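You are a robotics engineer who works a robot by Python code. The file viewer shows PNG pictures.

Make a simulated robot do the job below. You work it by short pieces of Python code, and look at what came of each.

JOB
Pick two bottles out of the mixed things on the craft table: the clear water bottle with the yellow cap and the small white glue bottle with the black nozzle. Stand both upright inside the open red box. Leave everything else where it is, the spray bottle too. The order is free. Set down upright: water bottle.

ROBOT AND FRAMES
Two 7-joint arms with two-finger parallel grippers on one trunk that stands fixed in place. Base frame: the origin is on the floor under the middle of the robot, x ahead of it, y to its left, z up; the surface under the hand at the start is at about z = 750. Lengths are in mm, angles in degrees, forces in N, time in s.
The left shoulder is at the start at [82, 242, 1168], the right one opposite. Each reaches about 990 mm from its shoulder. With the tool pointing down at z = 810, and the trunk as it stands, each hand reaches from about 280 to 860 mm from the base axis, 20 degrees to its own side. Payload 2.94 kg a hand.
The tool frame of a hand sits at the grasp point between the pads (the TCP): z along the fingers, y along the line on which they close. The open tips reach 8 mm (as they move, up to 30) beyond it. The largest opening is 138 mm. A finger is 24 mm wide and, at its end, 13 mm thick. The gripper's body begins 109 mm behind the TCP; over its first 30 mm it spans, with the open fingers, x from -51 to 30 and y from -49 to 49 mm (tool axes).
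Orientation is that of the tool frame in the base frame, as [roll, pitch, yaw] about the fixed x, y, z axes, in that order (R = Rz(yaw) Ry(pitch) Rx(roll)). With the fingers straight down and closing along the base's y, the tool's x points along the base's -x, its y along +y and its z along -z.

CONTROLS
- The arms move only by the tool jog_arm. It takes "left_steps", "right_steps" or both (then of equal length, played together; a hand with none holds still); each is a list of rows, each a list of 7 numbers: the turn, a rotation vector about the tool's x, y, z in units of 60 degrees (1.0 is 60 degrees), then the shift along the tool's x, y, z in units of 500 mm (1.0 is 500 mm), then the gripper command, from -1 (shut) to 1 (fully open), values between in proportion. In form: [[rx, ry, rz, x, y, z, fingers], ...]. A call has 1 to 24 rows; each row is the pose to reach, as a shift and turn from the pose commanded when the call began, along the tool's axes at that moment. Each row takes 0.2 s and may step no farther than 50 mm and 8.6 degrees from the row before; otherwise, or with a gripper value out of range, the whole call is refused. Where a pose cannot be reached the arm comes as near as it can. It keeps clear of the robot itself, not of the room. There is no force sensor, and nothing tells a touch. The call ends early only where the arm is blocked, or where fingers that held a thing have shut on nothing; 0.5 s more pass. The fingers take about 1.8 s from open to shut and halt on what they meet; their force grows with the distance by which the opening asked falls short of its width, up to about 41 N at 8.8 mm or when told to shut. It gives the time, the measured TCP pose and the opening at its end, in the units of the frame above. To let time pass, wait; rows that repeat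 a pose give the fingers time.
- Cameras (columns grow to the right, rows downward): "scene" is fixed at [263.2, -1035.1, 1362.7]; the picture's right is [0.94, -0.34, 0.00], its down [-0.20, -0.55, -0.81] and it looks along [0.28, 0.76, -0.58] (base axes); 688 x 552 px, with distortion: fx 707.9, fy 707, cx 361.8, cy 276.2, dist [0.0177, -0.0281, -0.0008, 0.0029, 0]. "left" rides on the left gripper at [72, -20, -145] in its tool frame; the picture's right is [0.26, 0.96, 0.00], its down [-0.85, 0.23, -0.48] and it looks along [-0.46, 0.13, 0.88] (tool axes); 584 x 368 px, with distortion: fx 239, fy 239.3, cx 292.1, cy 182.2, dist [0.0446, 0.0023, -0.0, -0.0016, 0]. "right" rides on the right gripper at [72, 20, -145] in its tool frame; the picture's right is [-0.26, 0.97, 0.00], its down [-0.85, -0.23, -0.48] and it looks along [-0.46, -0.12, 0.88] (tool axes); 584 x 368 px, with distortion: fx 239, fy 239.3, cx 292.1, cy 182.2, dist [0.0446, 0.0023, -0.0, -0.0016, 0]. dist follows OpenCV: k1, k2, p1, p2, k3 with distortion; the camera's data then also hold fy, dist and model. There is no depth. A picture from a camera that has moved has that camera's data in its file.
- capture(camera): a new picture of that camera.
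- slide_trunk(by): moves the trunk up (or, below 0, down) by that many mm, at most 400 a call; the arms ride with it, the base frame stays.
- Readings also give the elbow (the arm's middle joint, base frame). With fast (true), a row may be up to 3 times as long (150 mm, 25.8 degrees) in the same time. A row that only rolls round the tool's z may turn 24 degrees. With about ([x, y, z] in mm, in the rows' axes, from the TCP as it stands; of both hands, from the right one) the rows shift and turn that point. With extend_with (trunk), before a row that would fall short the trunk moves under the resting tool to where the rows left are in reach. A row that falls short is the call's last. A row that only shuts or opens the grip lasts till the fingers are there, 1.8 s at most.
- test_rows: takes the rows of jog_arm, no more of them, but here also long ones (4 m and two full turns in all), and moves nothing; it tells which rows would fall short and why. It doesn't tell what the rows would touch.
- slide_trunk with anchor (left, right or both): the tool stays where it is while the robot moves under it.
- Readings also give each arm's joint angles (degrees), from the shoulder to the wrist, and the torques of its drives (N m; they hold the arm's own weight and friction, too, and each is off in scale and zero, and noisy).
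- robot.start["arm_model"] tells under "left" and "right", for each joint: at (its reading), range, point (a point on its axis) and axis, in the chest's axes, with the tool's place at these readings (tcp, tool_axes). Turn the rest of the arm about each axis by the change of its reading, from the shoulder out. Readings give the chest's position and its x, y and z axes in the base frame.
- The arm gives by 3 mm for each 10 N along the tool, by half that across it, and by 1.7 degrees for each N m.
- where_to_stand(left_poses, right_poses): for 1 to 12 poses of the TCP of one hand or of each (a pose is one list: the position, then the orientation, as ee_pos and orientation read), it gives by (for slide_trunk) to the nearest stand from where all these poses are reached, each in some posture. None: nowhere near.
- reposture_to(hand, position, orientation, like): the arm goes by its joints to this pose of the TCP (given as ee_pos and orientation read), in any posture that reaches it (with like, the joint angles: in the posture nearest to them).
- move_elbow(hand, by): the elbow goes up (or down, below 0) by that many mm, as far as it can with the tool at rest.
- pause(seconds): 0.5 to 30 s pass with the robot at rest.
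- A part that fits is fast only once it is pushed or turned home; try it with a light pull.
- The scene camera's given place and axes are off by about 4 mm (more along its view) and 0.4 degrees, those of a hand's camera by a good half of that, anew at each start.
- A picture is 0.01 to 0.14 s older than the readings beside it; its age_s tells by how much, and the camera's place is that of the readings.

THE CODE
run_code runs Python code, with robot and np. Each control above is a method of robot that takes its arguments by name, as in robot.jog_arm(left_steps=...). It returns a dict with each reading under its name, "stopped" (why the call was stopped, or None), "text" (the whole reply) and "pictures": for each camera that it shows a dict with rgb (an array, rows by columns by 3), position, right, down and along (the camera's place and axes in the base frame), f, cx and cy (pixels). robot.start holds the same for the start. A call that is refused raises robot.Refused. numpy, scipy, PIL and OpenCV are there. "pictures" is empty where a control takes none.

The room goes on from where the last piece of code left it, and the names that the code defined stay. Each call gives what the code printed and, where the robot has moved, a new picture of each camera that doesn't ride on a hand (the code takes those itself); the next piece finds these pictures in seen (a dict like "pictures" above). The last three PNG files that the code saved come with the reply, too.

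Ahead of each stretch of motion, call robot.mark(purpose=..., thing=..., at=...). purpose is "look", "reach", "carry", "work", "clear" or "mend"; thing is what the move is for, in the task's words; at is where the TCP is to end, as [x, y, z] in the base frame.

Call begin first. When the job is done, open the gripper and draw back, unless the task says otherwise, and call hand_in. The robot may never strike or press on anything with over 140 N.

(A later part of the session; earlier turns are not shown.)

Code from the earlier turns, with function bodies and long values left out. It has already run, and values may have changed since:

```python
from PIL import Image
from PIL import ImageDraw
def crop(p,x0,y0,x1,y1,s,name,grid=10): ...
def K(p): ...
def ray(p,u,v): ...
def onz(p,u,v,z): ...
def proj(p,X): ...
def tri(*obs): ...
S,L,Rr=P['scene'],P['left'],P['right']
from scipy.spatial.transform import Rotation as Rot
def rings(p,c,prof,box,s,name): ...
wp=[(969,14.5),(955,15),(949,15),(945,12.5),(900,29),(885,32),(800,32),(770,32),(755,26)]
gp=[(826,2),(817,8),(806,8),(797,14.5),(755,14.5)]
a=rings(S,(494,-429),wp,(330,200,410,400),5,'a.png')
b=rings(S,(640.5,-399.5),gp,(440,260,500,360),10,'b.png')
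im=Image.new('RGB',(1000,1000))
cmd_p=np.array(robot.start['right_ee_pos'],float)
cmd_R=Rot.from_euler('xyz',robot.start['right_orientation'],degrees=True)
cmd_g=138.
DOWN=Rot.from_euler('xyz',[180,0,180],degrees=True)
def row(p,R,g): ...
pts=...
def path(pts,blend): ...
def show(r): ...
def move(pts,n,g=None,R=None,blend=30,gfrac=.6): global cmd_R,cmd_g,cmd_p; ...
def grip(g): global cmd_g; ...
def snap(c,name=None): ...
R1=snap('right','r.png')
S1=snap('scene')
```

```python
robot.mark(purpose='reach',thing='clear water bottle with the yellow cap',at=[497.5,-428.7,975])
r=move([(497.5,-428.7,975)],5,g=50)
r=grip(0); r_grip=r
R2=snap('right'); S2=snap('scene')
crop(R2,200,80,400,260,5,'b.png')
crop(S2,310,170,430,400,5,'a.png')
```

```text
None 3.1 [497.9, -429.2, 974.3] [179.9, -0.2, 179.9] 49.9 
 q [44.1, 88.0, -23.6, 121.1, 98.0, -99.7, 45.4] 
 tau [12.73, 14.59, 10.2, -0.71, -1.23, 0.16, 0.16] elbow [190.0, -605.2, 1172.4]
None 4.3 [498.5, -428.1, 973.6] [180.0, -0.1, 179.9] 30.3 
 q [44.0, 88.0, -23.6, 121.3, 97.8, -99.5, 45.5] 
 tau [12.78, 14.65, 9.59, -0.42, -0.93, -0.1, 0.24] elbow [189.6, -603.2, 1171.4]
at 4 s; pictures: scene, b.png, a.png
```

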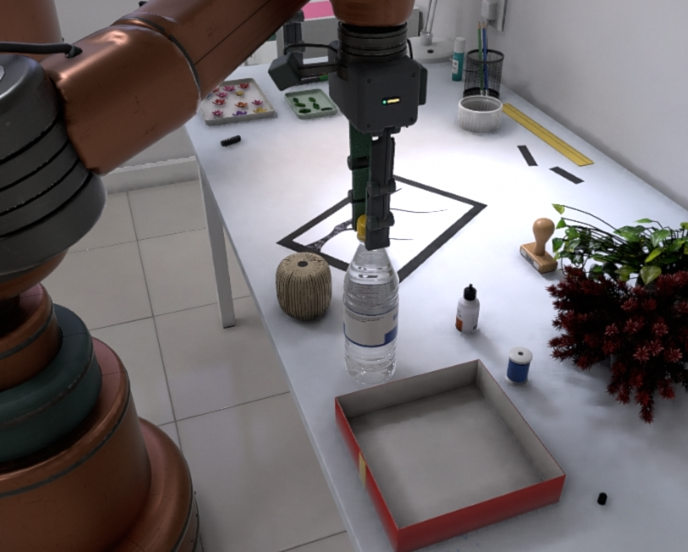

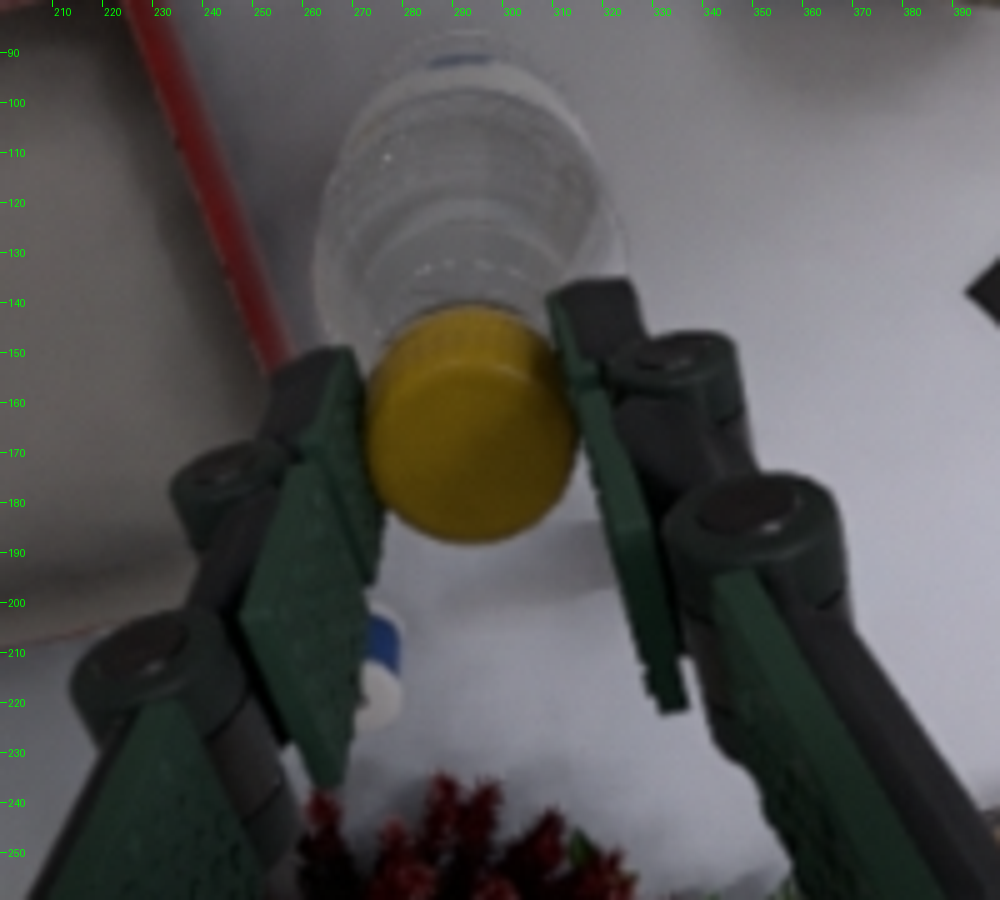

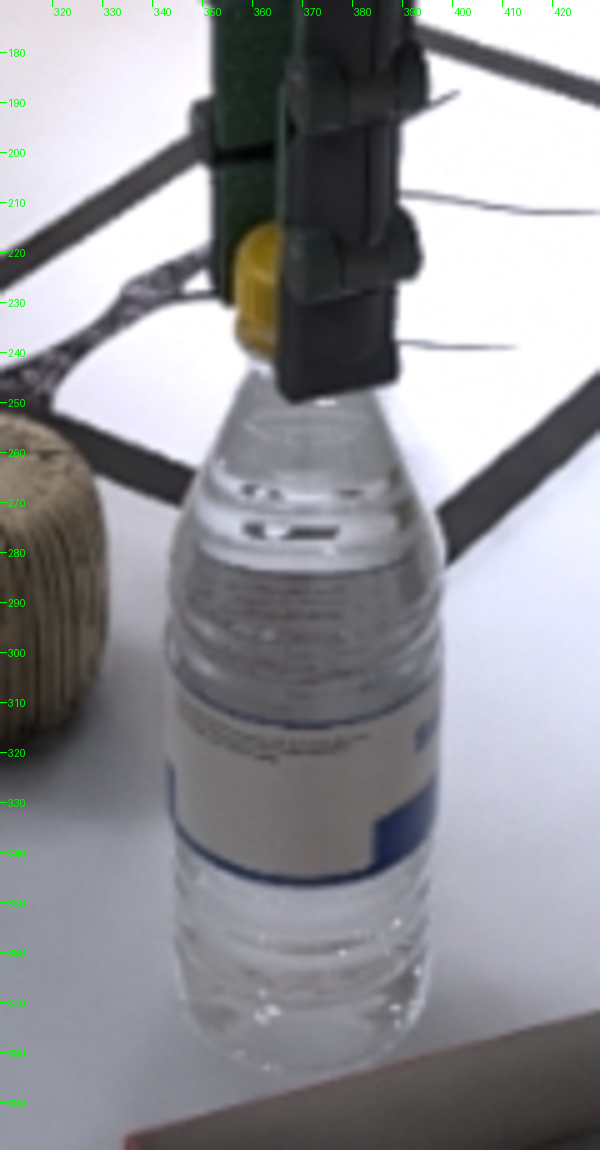

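```python
robot.mark(purpose='carry',thing='clear water bottle with the yellow cap',at=[481,-625,976])
r=move([(497.5,-428.7,1058),(481,-625,1058),(481,-625,1028)],17,blend=32); r_air=r
R3=snap('right','r.png'); S3=snap('scene')
rings(S3,(481-3.5,-625-.3),[(z+r['right_ee_pos'][2]-973.6,q) for z,q in wp],(320,220,580,552),3,'a.png')
```

```text
None 8.8 [480.9, -624.6, 1028.5] [-179.8, 0.2, -180.0] 30.3 
 q [39.1, 104.8, -26.0, 98.1, 105.6, -94.0, 12.7] 
 tau [13.34, 22.11, 12.51, -2.54, -1.46, -0.05, 0.28] elbow [122.2, -602.8, 1251.0]
at 9 s; pictures: scene, r.png, a.png
```

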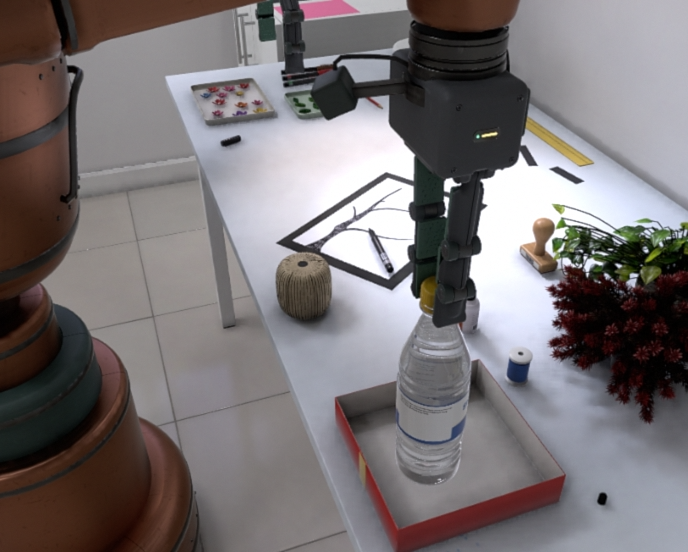

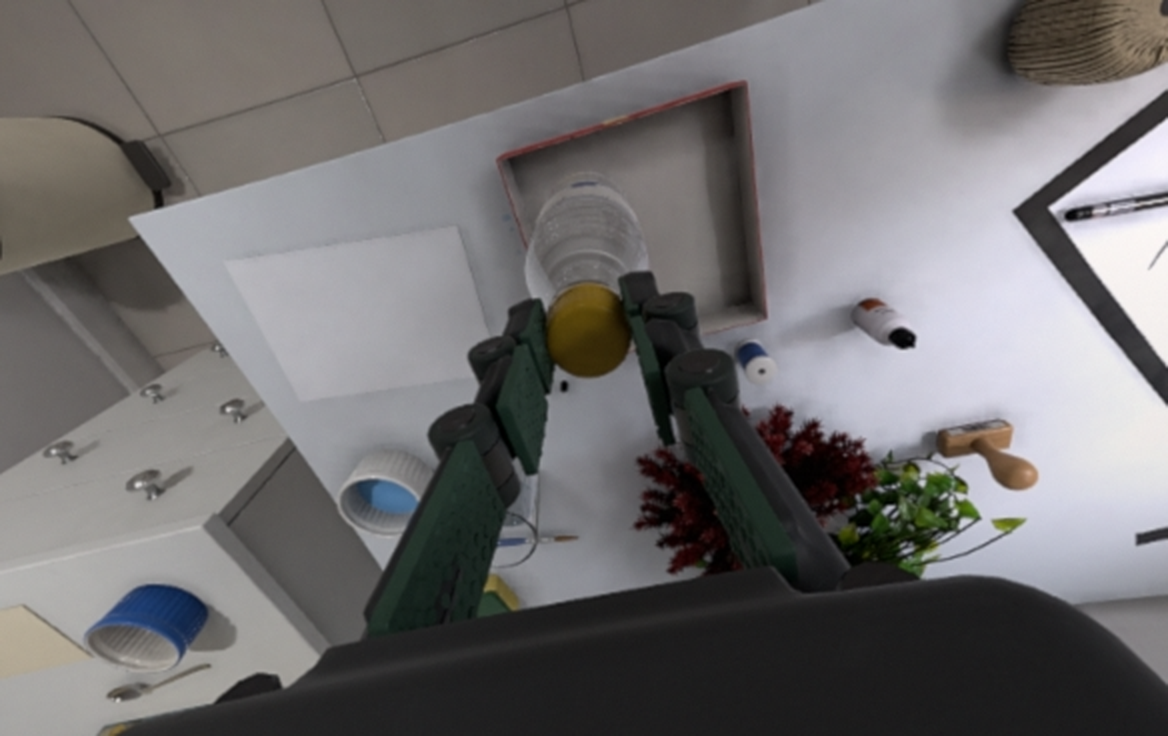

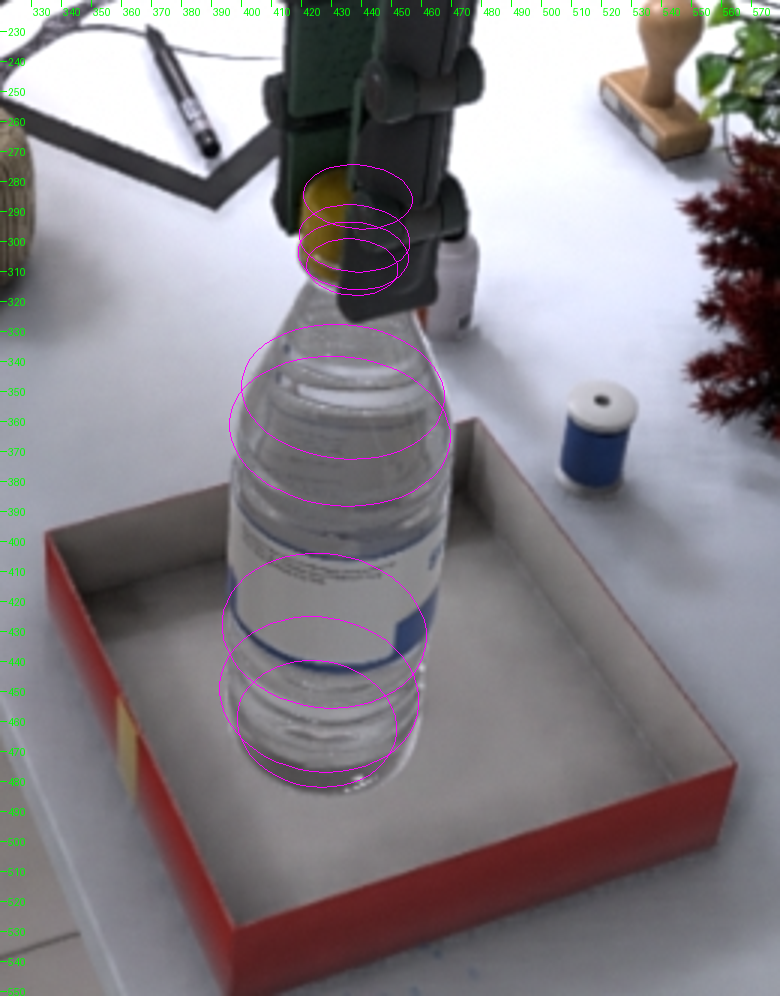

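```python
r=move([(481,-625,975)],8)
R4=snap('right'); S4=snap('scene')
crop(R4,200,80,400,260,5,'b.png')
rings(S4,(481-3.5,-625-.3),[(z+r['right_ee_pos'][2]-973.6,q) for z,q in wp],(320,260,580,552),3,'a.png')
```

```text
None 10.7 [481.6, -625.7, 977.7] [-179.8, 0.2, -180.0] 30.3 
 q [34.7, 104.3, -28.3, 100.1, 104.0, -87.1, 13.0] 
 tau [10.97, 20.55, 10.95, -2.11, -1.31, 0.19, 0.32] elbow [121.9, -606.2, 1241.8]
at 11 s; pictures: scene, b.png, a.png
```

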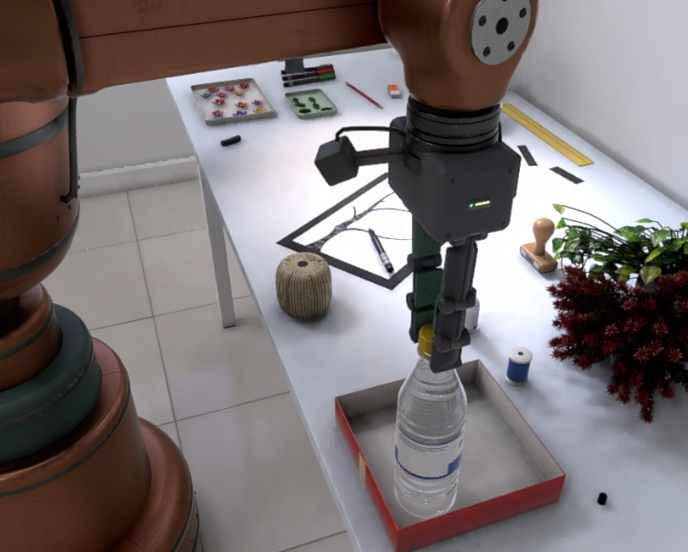

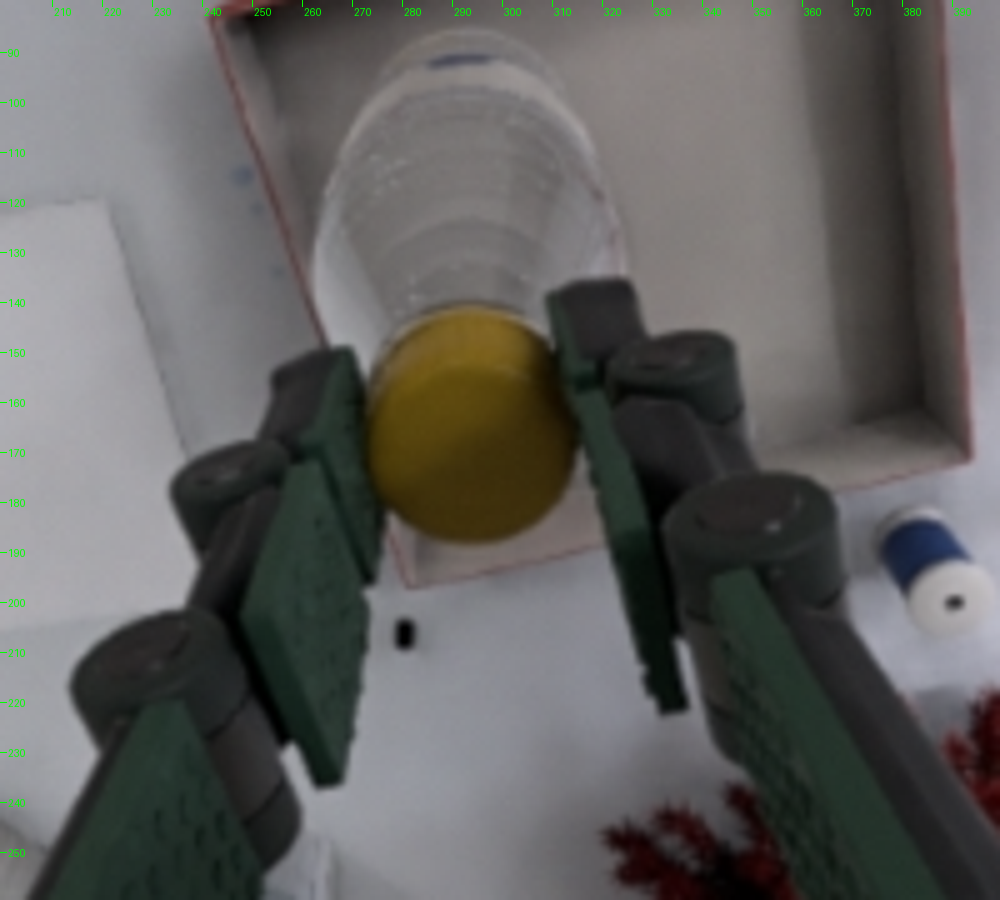

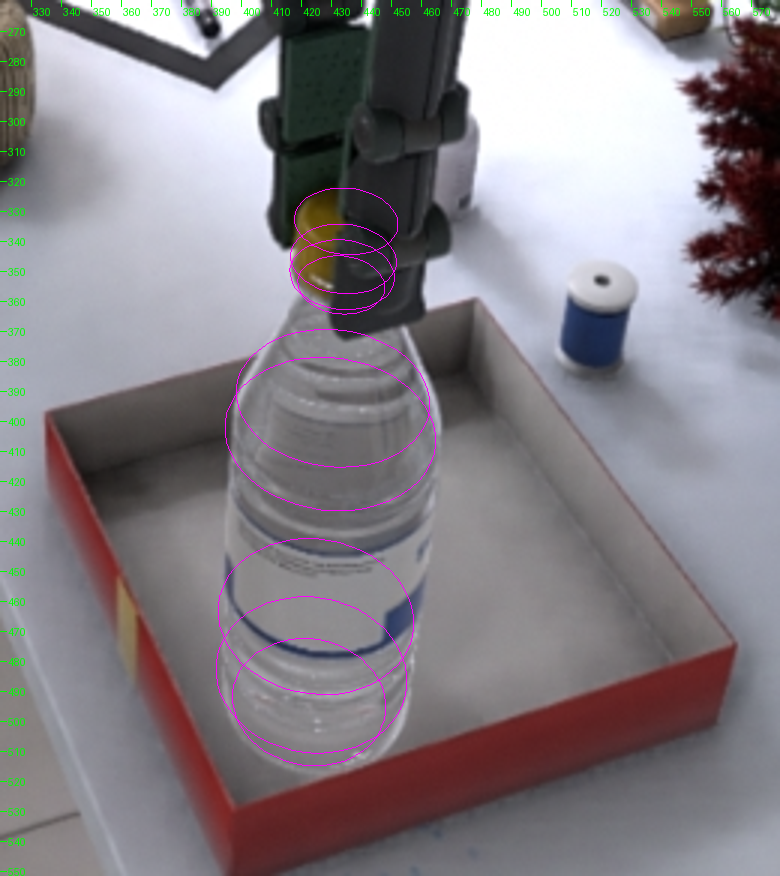

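```python
print('glue',tri((R1,334,198.5),(R3,456.5,172.3),(L,7.5,131.5)))
robot.mark(purpose='clear',thing='clear water bottle with the yellow cap',at=[481,-625,1030])
r=grip(66)
robot.mark(purpose='reach',thing='small white glue bottle with the black nozzle',at=[643,-399,797])
r=move([(481,-625,1045),(643,-399,1020),(643,-399,872)],17,blend=42)
R5=snap('right','r.png'); S5=snap('scene')
rings(R5,(643,-399),[(z-4,q) for z,q in gp],(220,80,380,220),6,'b.png')
crop(S5,420,200,540,350,6,'a.png')
```

```text
glue (array([ 643.09480391, -401.05207161,  824.33813461]), [1.5, 0.2, 1.4])
None 11.6 [480.5, -625.8, 975.1] [-179.8, 0.1, -180.0] 65.7 
 q [34.4, 104.4, -28.5, 100.3, 104.0, -86.7, 13.0] 
 tau [10.28, 20.88, 10.4, -2.19, -1.11, 0.06, 0.18] elbow [119.8, -610.1, 1246.7]
None 15.6 [643.8, -399.2, 872.1] [-179.7, 0.1, -180.0] 65.7 
 q [65.3, 69.3, -55.5, 95.1, 85.7, -90.2, 38.8] 
 tau [21.35, 12.46, 10.37, 1.42, -1.1, 0.11, 0.24] elbow [314.9, -539.3, 1129.1]
at 16 s; pictures: scene, r.png, b.png, a.png
```

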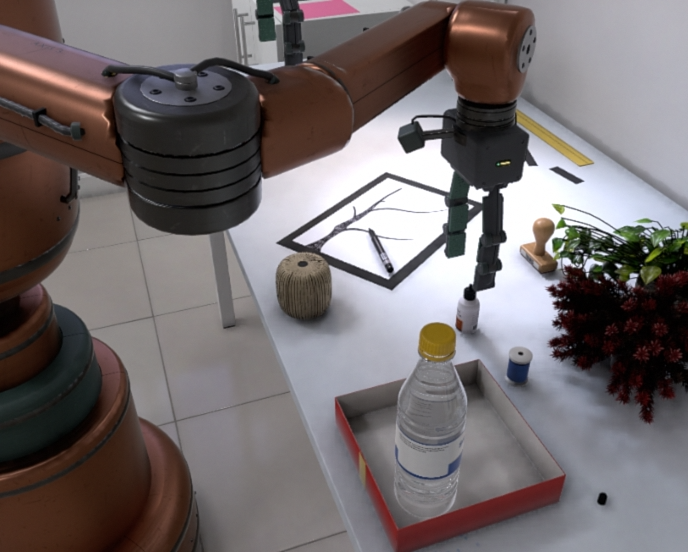

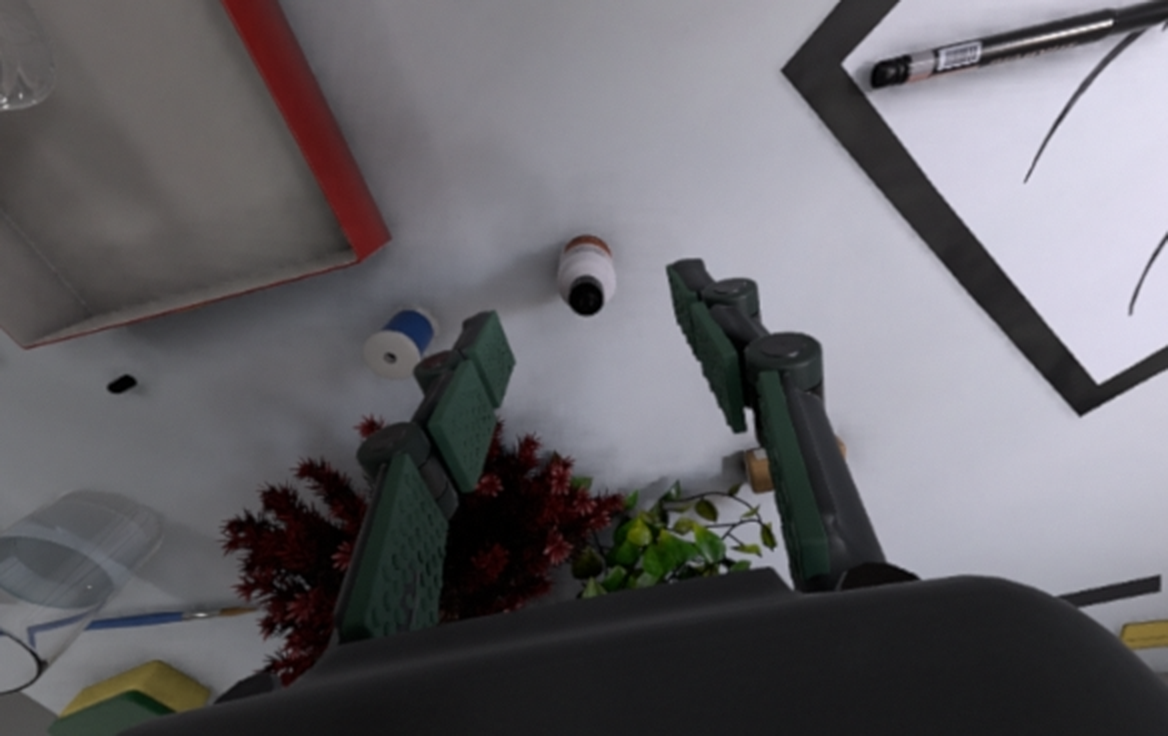

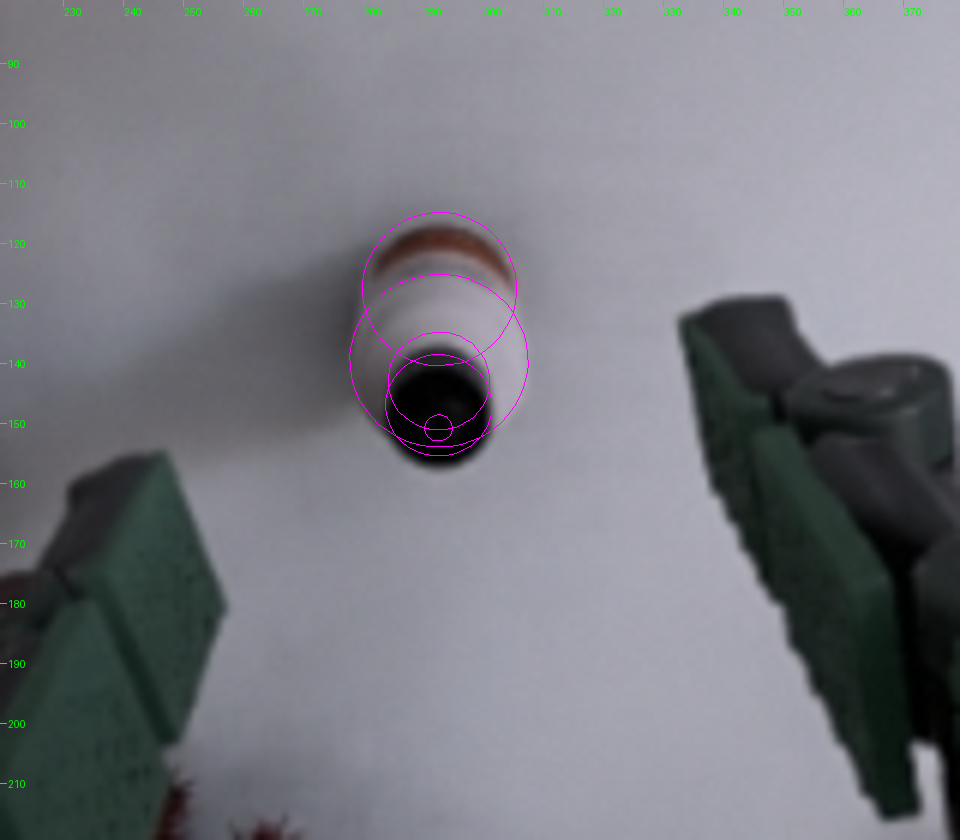

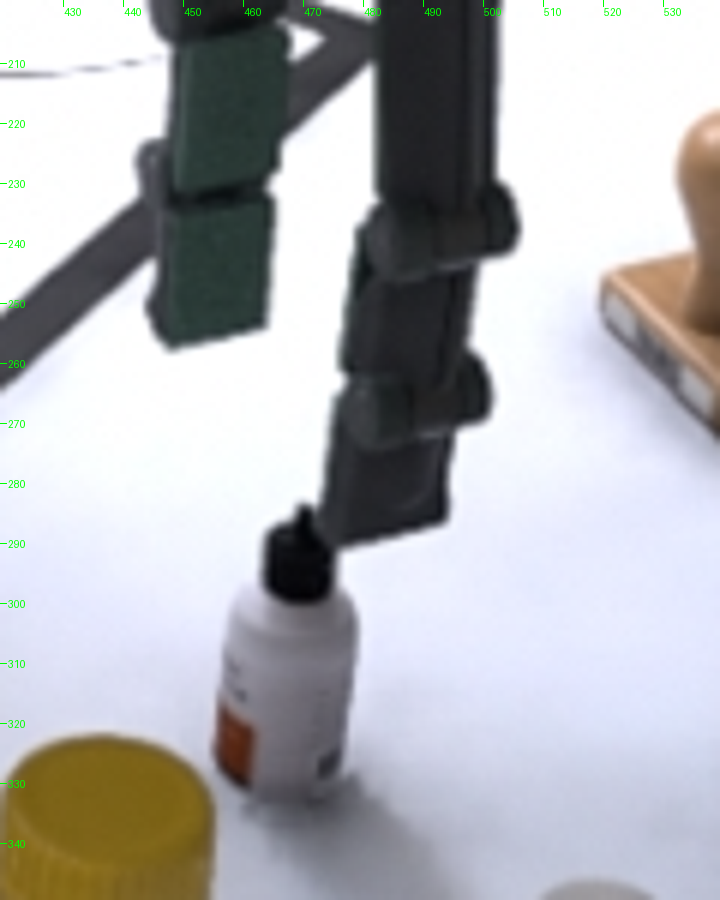

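```python
robot.mark(purpose='reach',thing='small white glue bottle with the black nozzle',at=[645,-399.3,796])
r=move([(645,-399.3,796)],7,g=52)
r=grip(22); r_grip2=r
R6=snap('right'); S6=snap('scene')
crop(R6,200,100,400,280,5,'b.png')
crop(S6,420,220,540,370,6,'a.png')
```

```text
None 17.6 [645.6, -398.9, 795.5] [-179.8, 0.1, -180.0] 51.5 
 q [60.1, 65.6, -57.7, 92.0, 80.6, -84.2, 37.7] 
 tau [21.49, 12.33, 10.61, 1.63, -1.2, 0.04, 0.17] elbow [315.2, -531.1, 1094.0]
None 19.2 [645.4, -398.9, 796.0] [-179.8, 0.1, -180.0] 28.9 
 q [60.1, 65.6, -57.6, 92.0, 80.6, -84.2, 37.6] 
 tau [19.67, 12.14, 9.54, 0.85, -1.1, -0.04, 0.23] elbow [315.2, -531.1, 1094.0]
at 19 s; pictures: scene, b.png, a.png
```

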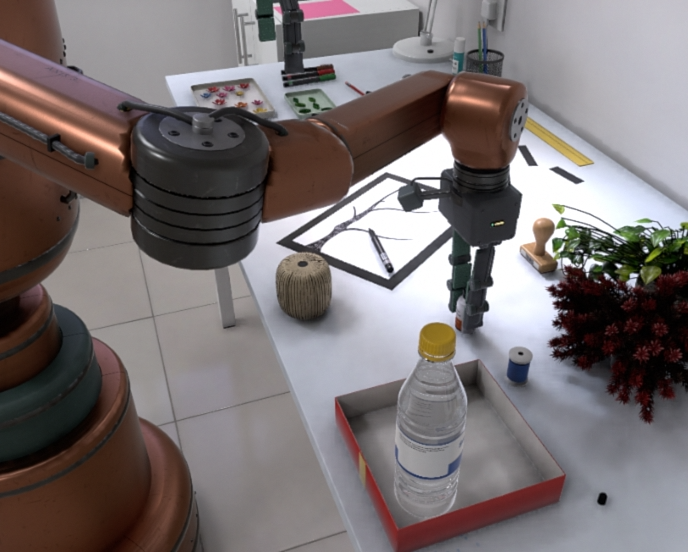

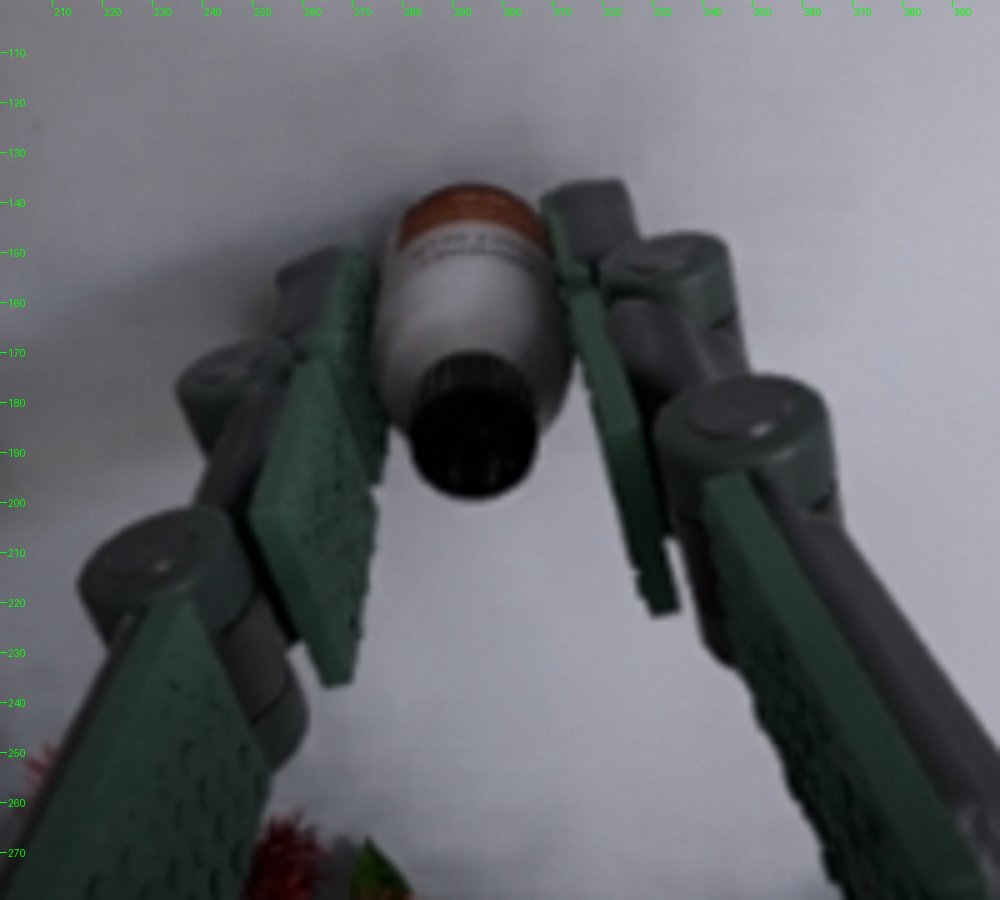

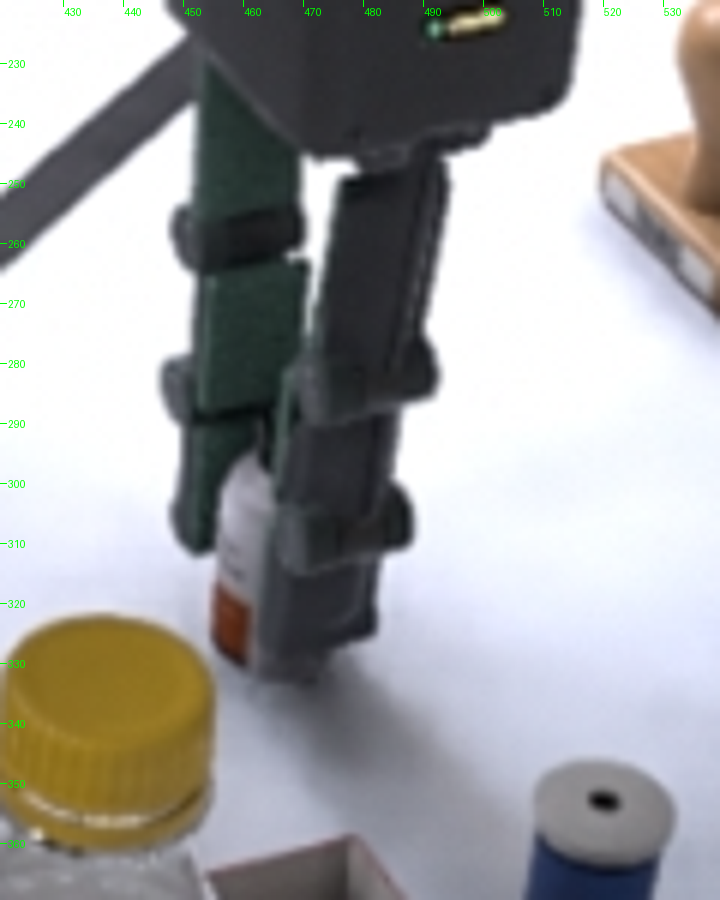

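```python
robot.mark(purpose='carry',thing='small white glue bottle with the black nozzle',at=[569,-556,799])
r=move([(645,-399.3,875),(569,-556,875),(569,-556,848)],15,blend=32)
R7=snap('right','r.png'); S7=snap('scene')
crop(S7,320,120,600,552,3,'a.png',20)
```

```text
None 23.6 [569.1, -556.5, 847.1] [-179.8, 0.1, -180.0] 28.9 
 q [51.9, 85.6, -51.9, 95.3, 90.5, -81.2, 22.3] 
 tau [16.81, 16.47, 10.98, -0.12, -1.08, -0.08, 0.18] elbow [217.6, -596.6, 1157.9]
at 24 s; pictures: scene, r.png, a.png
```

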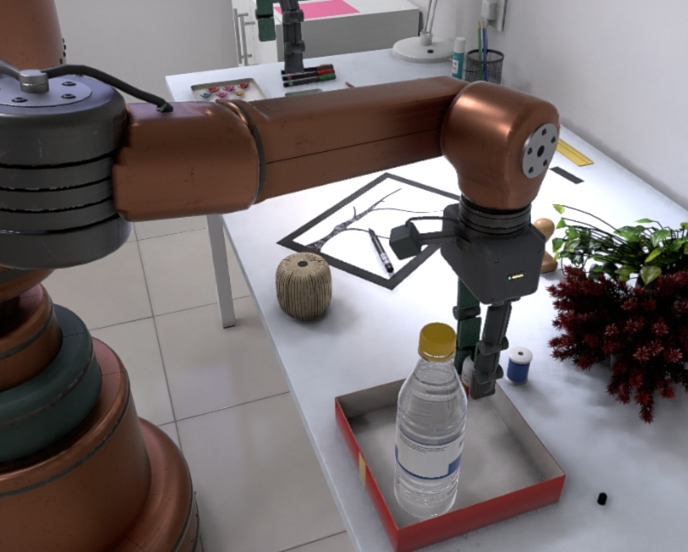

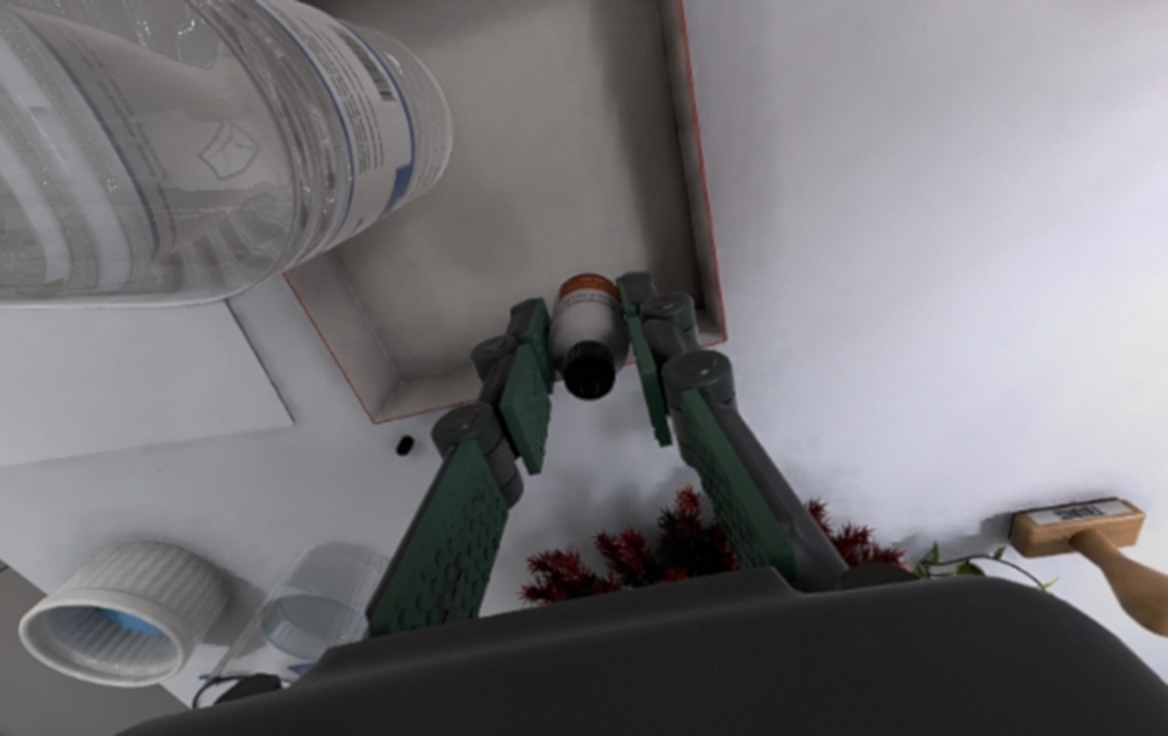

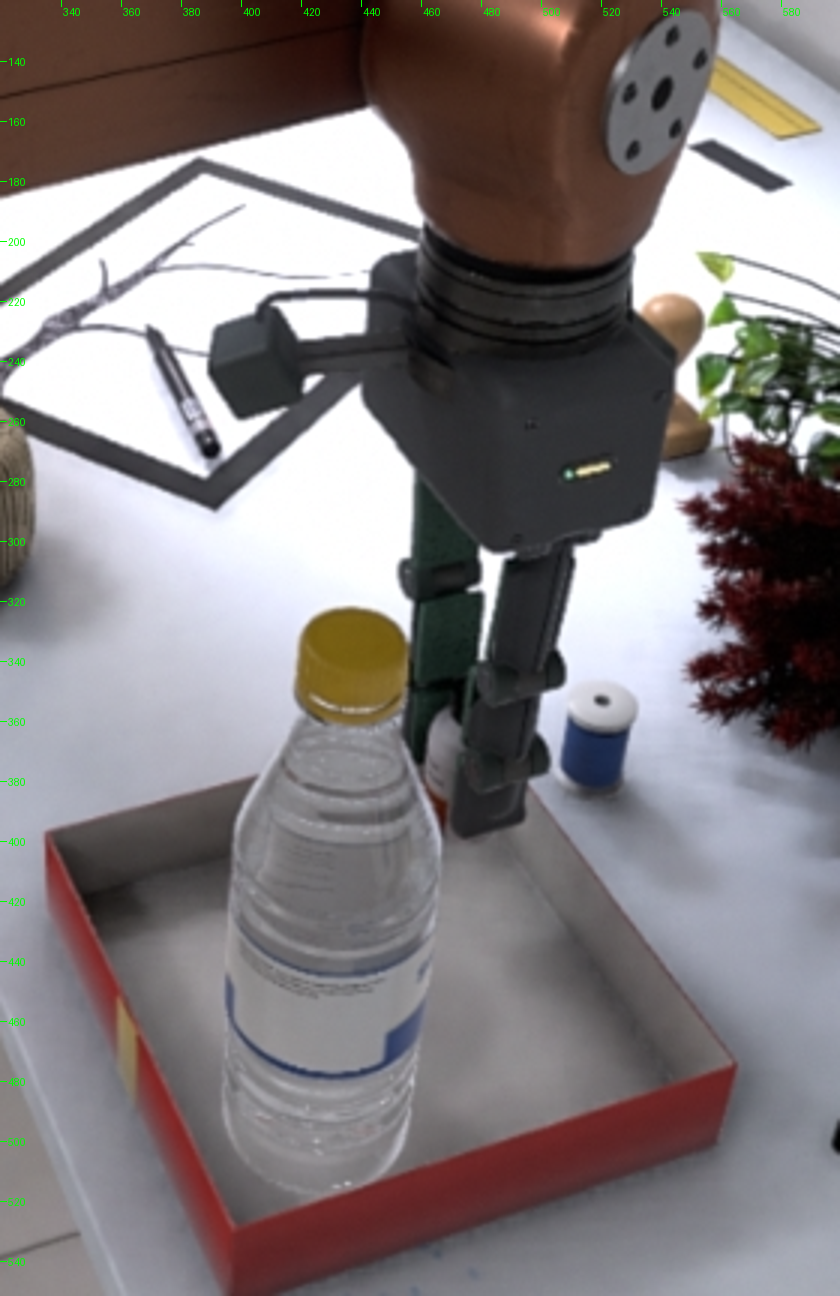

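```python
r=move([(569,-556,798.7)],7)
R8=snap('right'); S8=snap('scene')
crop(R8,200,100,400,280,5,'b.png')
crop(S8,380,280,580,500,5,'a.png',20)
```

```text
None 25.3 [568.9, -556.8, 800.0] [-179.8, 0.1, -180.0] 28.9 
 q [48.9, 82.6, -53.3, 93.5, 87.5, -77.2, 22.2] 
 tau [15.63, 16.0, 9.58, 0.05, -1.06, 0.25, 0.29] elbow [218.9, -593.3, 1137.9]
at 25 s; pictures: scene, b.png, a.png
```

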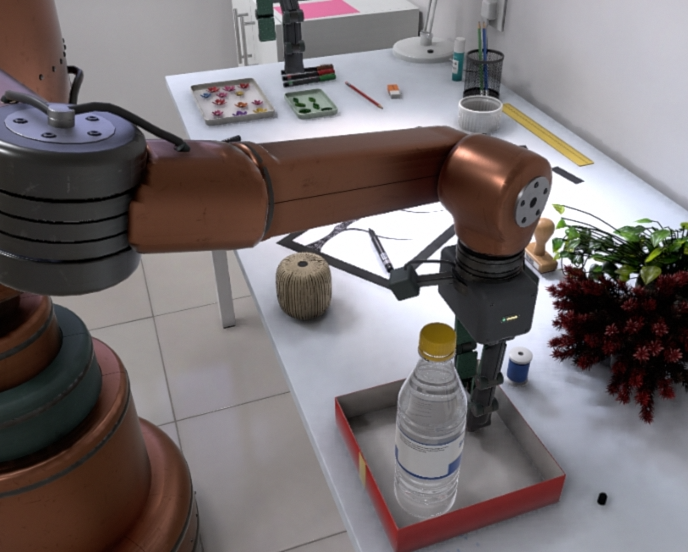

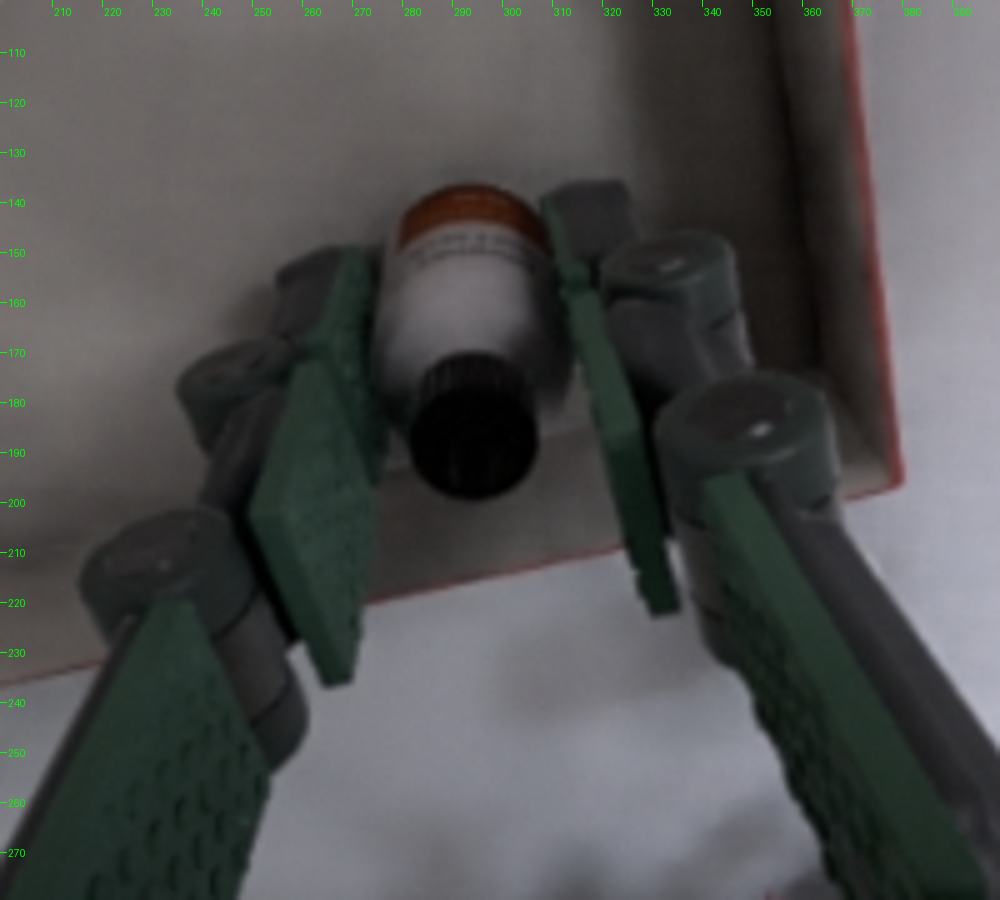

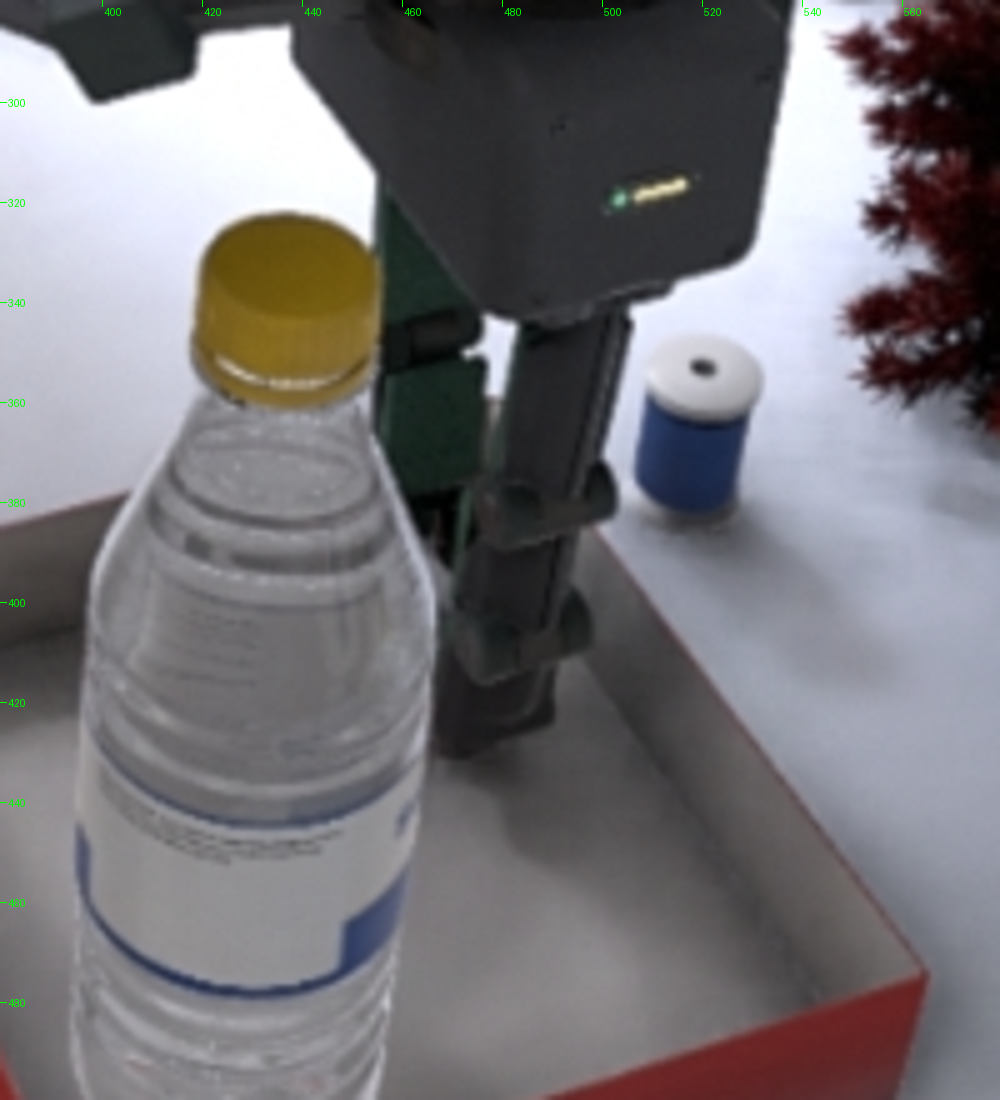

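```python
robot.mark(purpose='clear',thing='small white glue bottle with the black nozzle',at=[555,-480,1040])
r=grip(50)
c,s=path([cmd_p,(569,-556,930),(555,-480,1040)],55); rows=[]; n=14
for i in range(1,n+1):
    t=i/n;u=t*t*(3-2*t);p=[np.interp(u*s[-1],s,c[:,k]) for k in range(3)]
    rows.append(row(p,DOWN,50 if p[2]<920 else 138))
r=robot.jog_arm(right_steps=rows); show(r); cmd_p=np.array([555,-480,1040.]); cmd_g=138
R9=snap('right','r.png'); S9=snap('scene')
rings(R9,(569,-556.8),[(z-1,q) for z,q in gp],(130,20,330,200),5,'b.png')
Image.fromarray(np.clip(np.abs(S9['rgb'].astype(int)-S['rgb'].astype(int))*3,0,255).astype(np.uint8)).resize((1032,828)).save('a.png')
```

```text
None 26.0 [569.2, -557.0, 798.1] [-179.8, -0.1, 180.0] 49.8 
 q [48.7, 82.6, -53.3, 93.7, 87.3, -77.0, 22.3] 
 tau [16.91, 18.03, 10.39, 0.34, -1.17, -0.01, 0.29] elbow [218.9, -593.3, 1137.9]
None 29.2 [555.0, -479.8, 1040.0] [179.9, -0.2, 179.9] 137.7 
 q [69.1, 89.4, -45.2, 103.7, 101.8, -101.6, 33.8] 
 tau [16.03, 11.51, 10.41, -1.39, -1.11, -0.08, 0.28] elbow [220.8, -586.2, 1221.0]
at 29 s; pictures: scene, r.png, b.png, a.png
```

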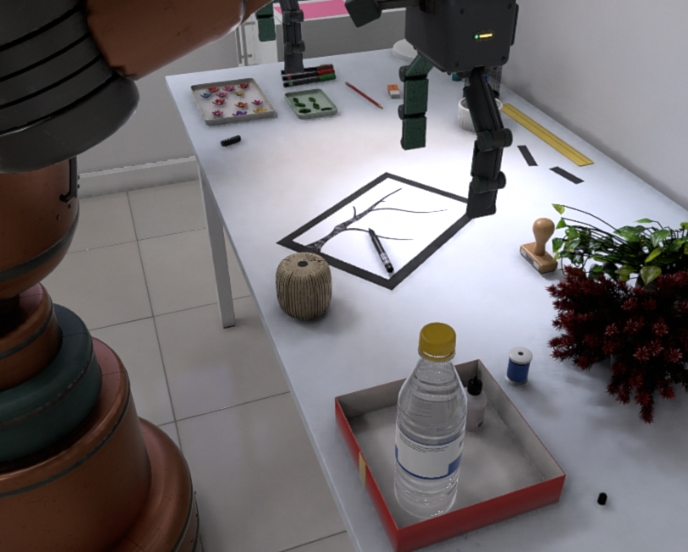

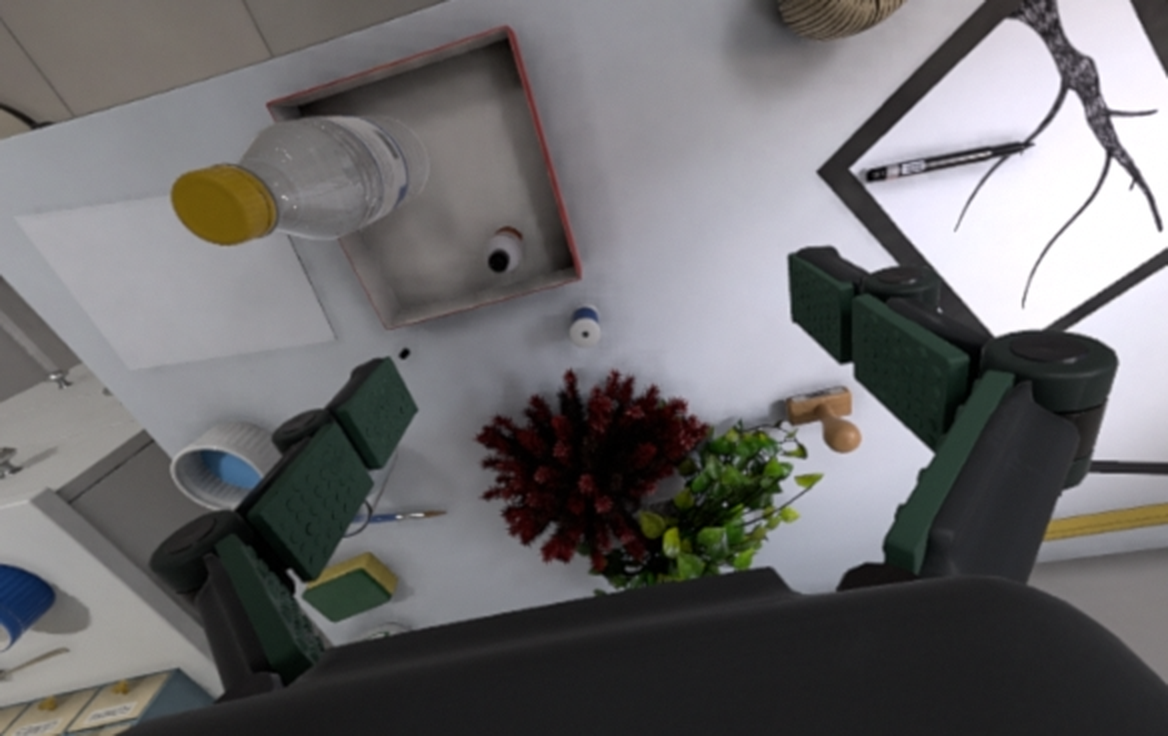

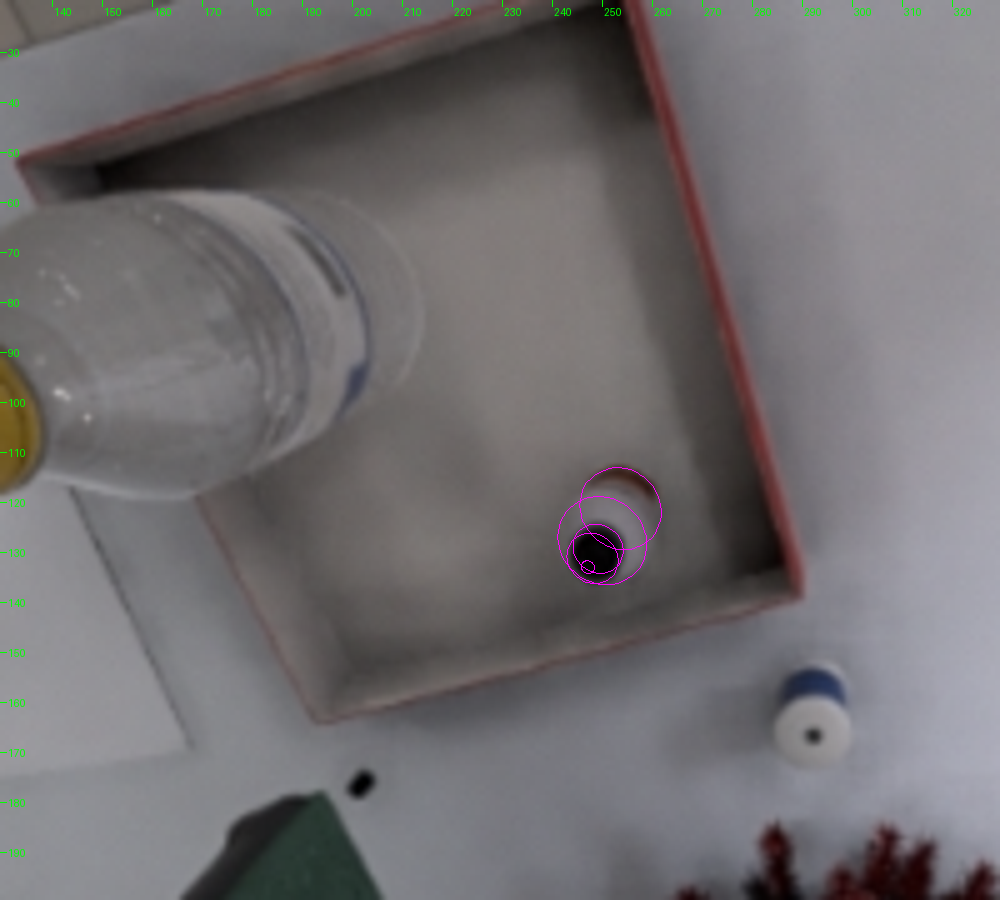

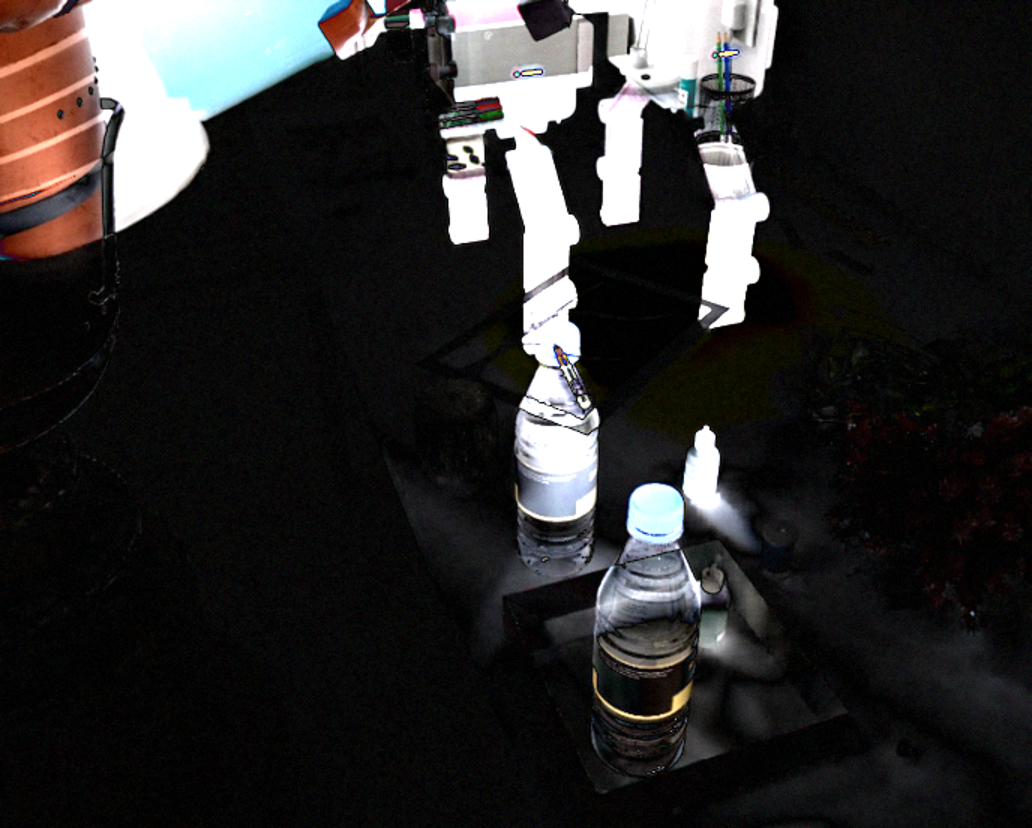

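Request:
hand_in()

```text
Handed in.
```

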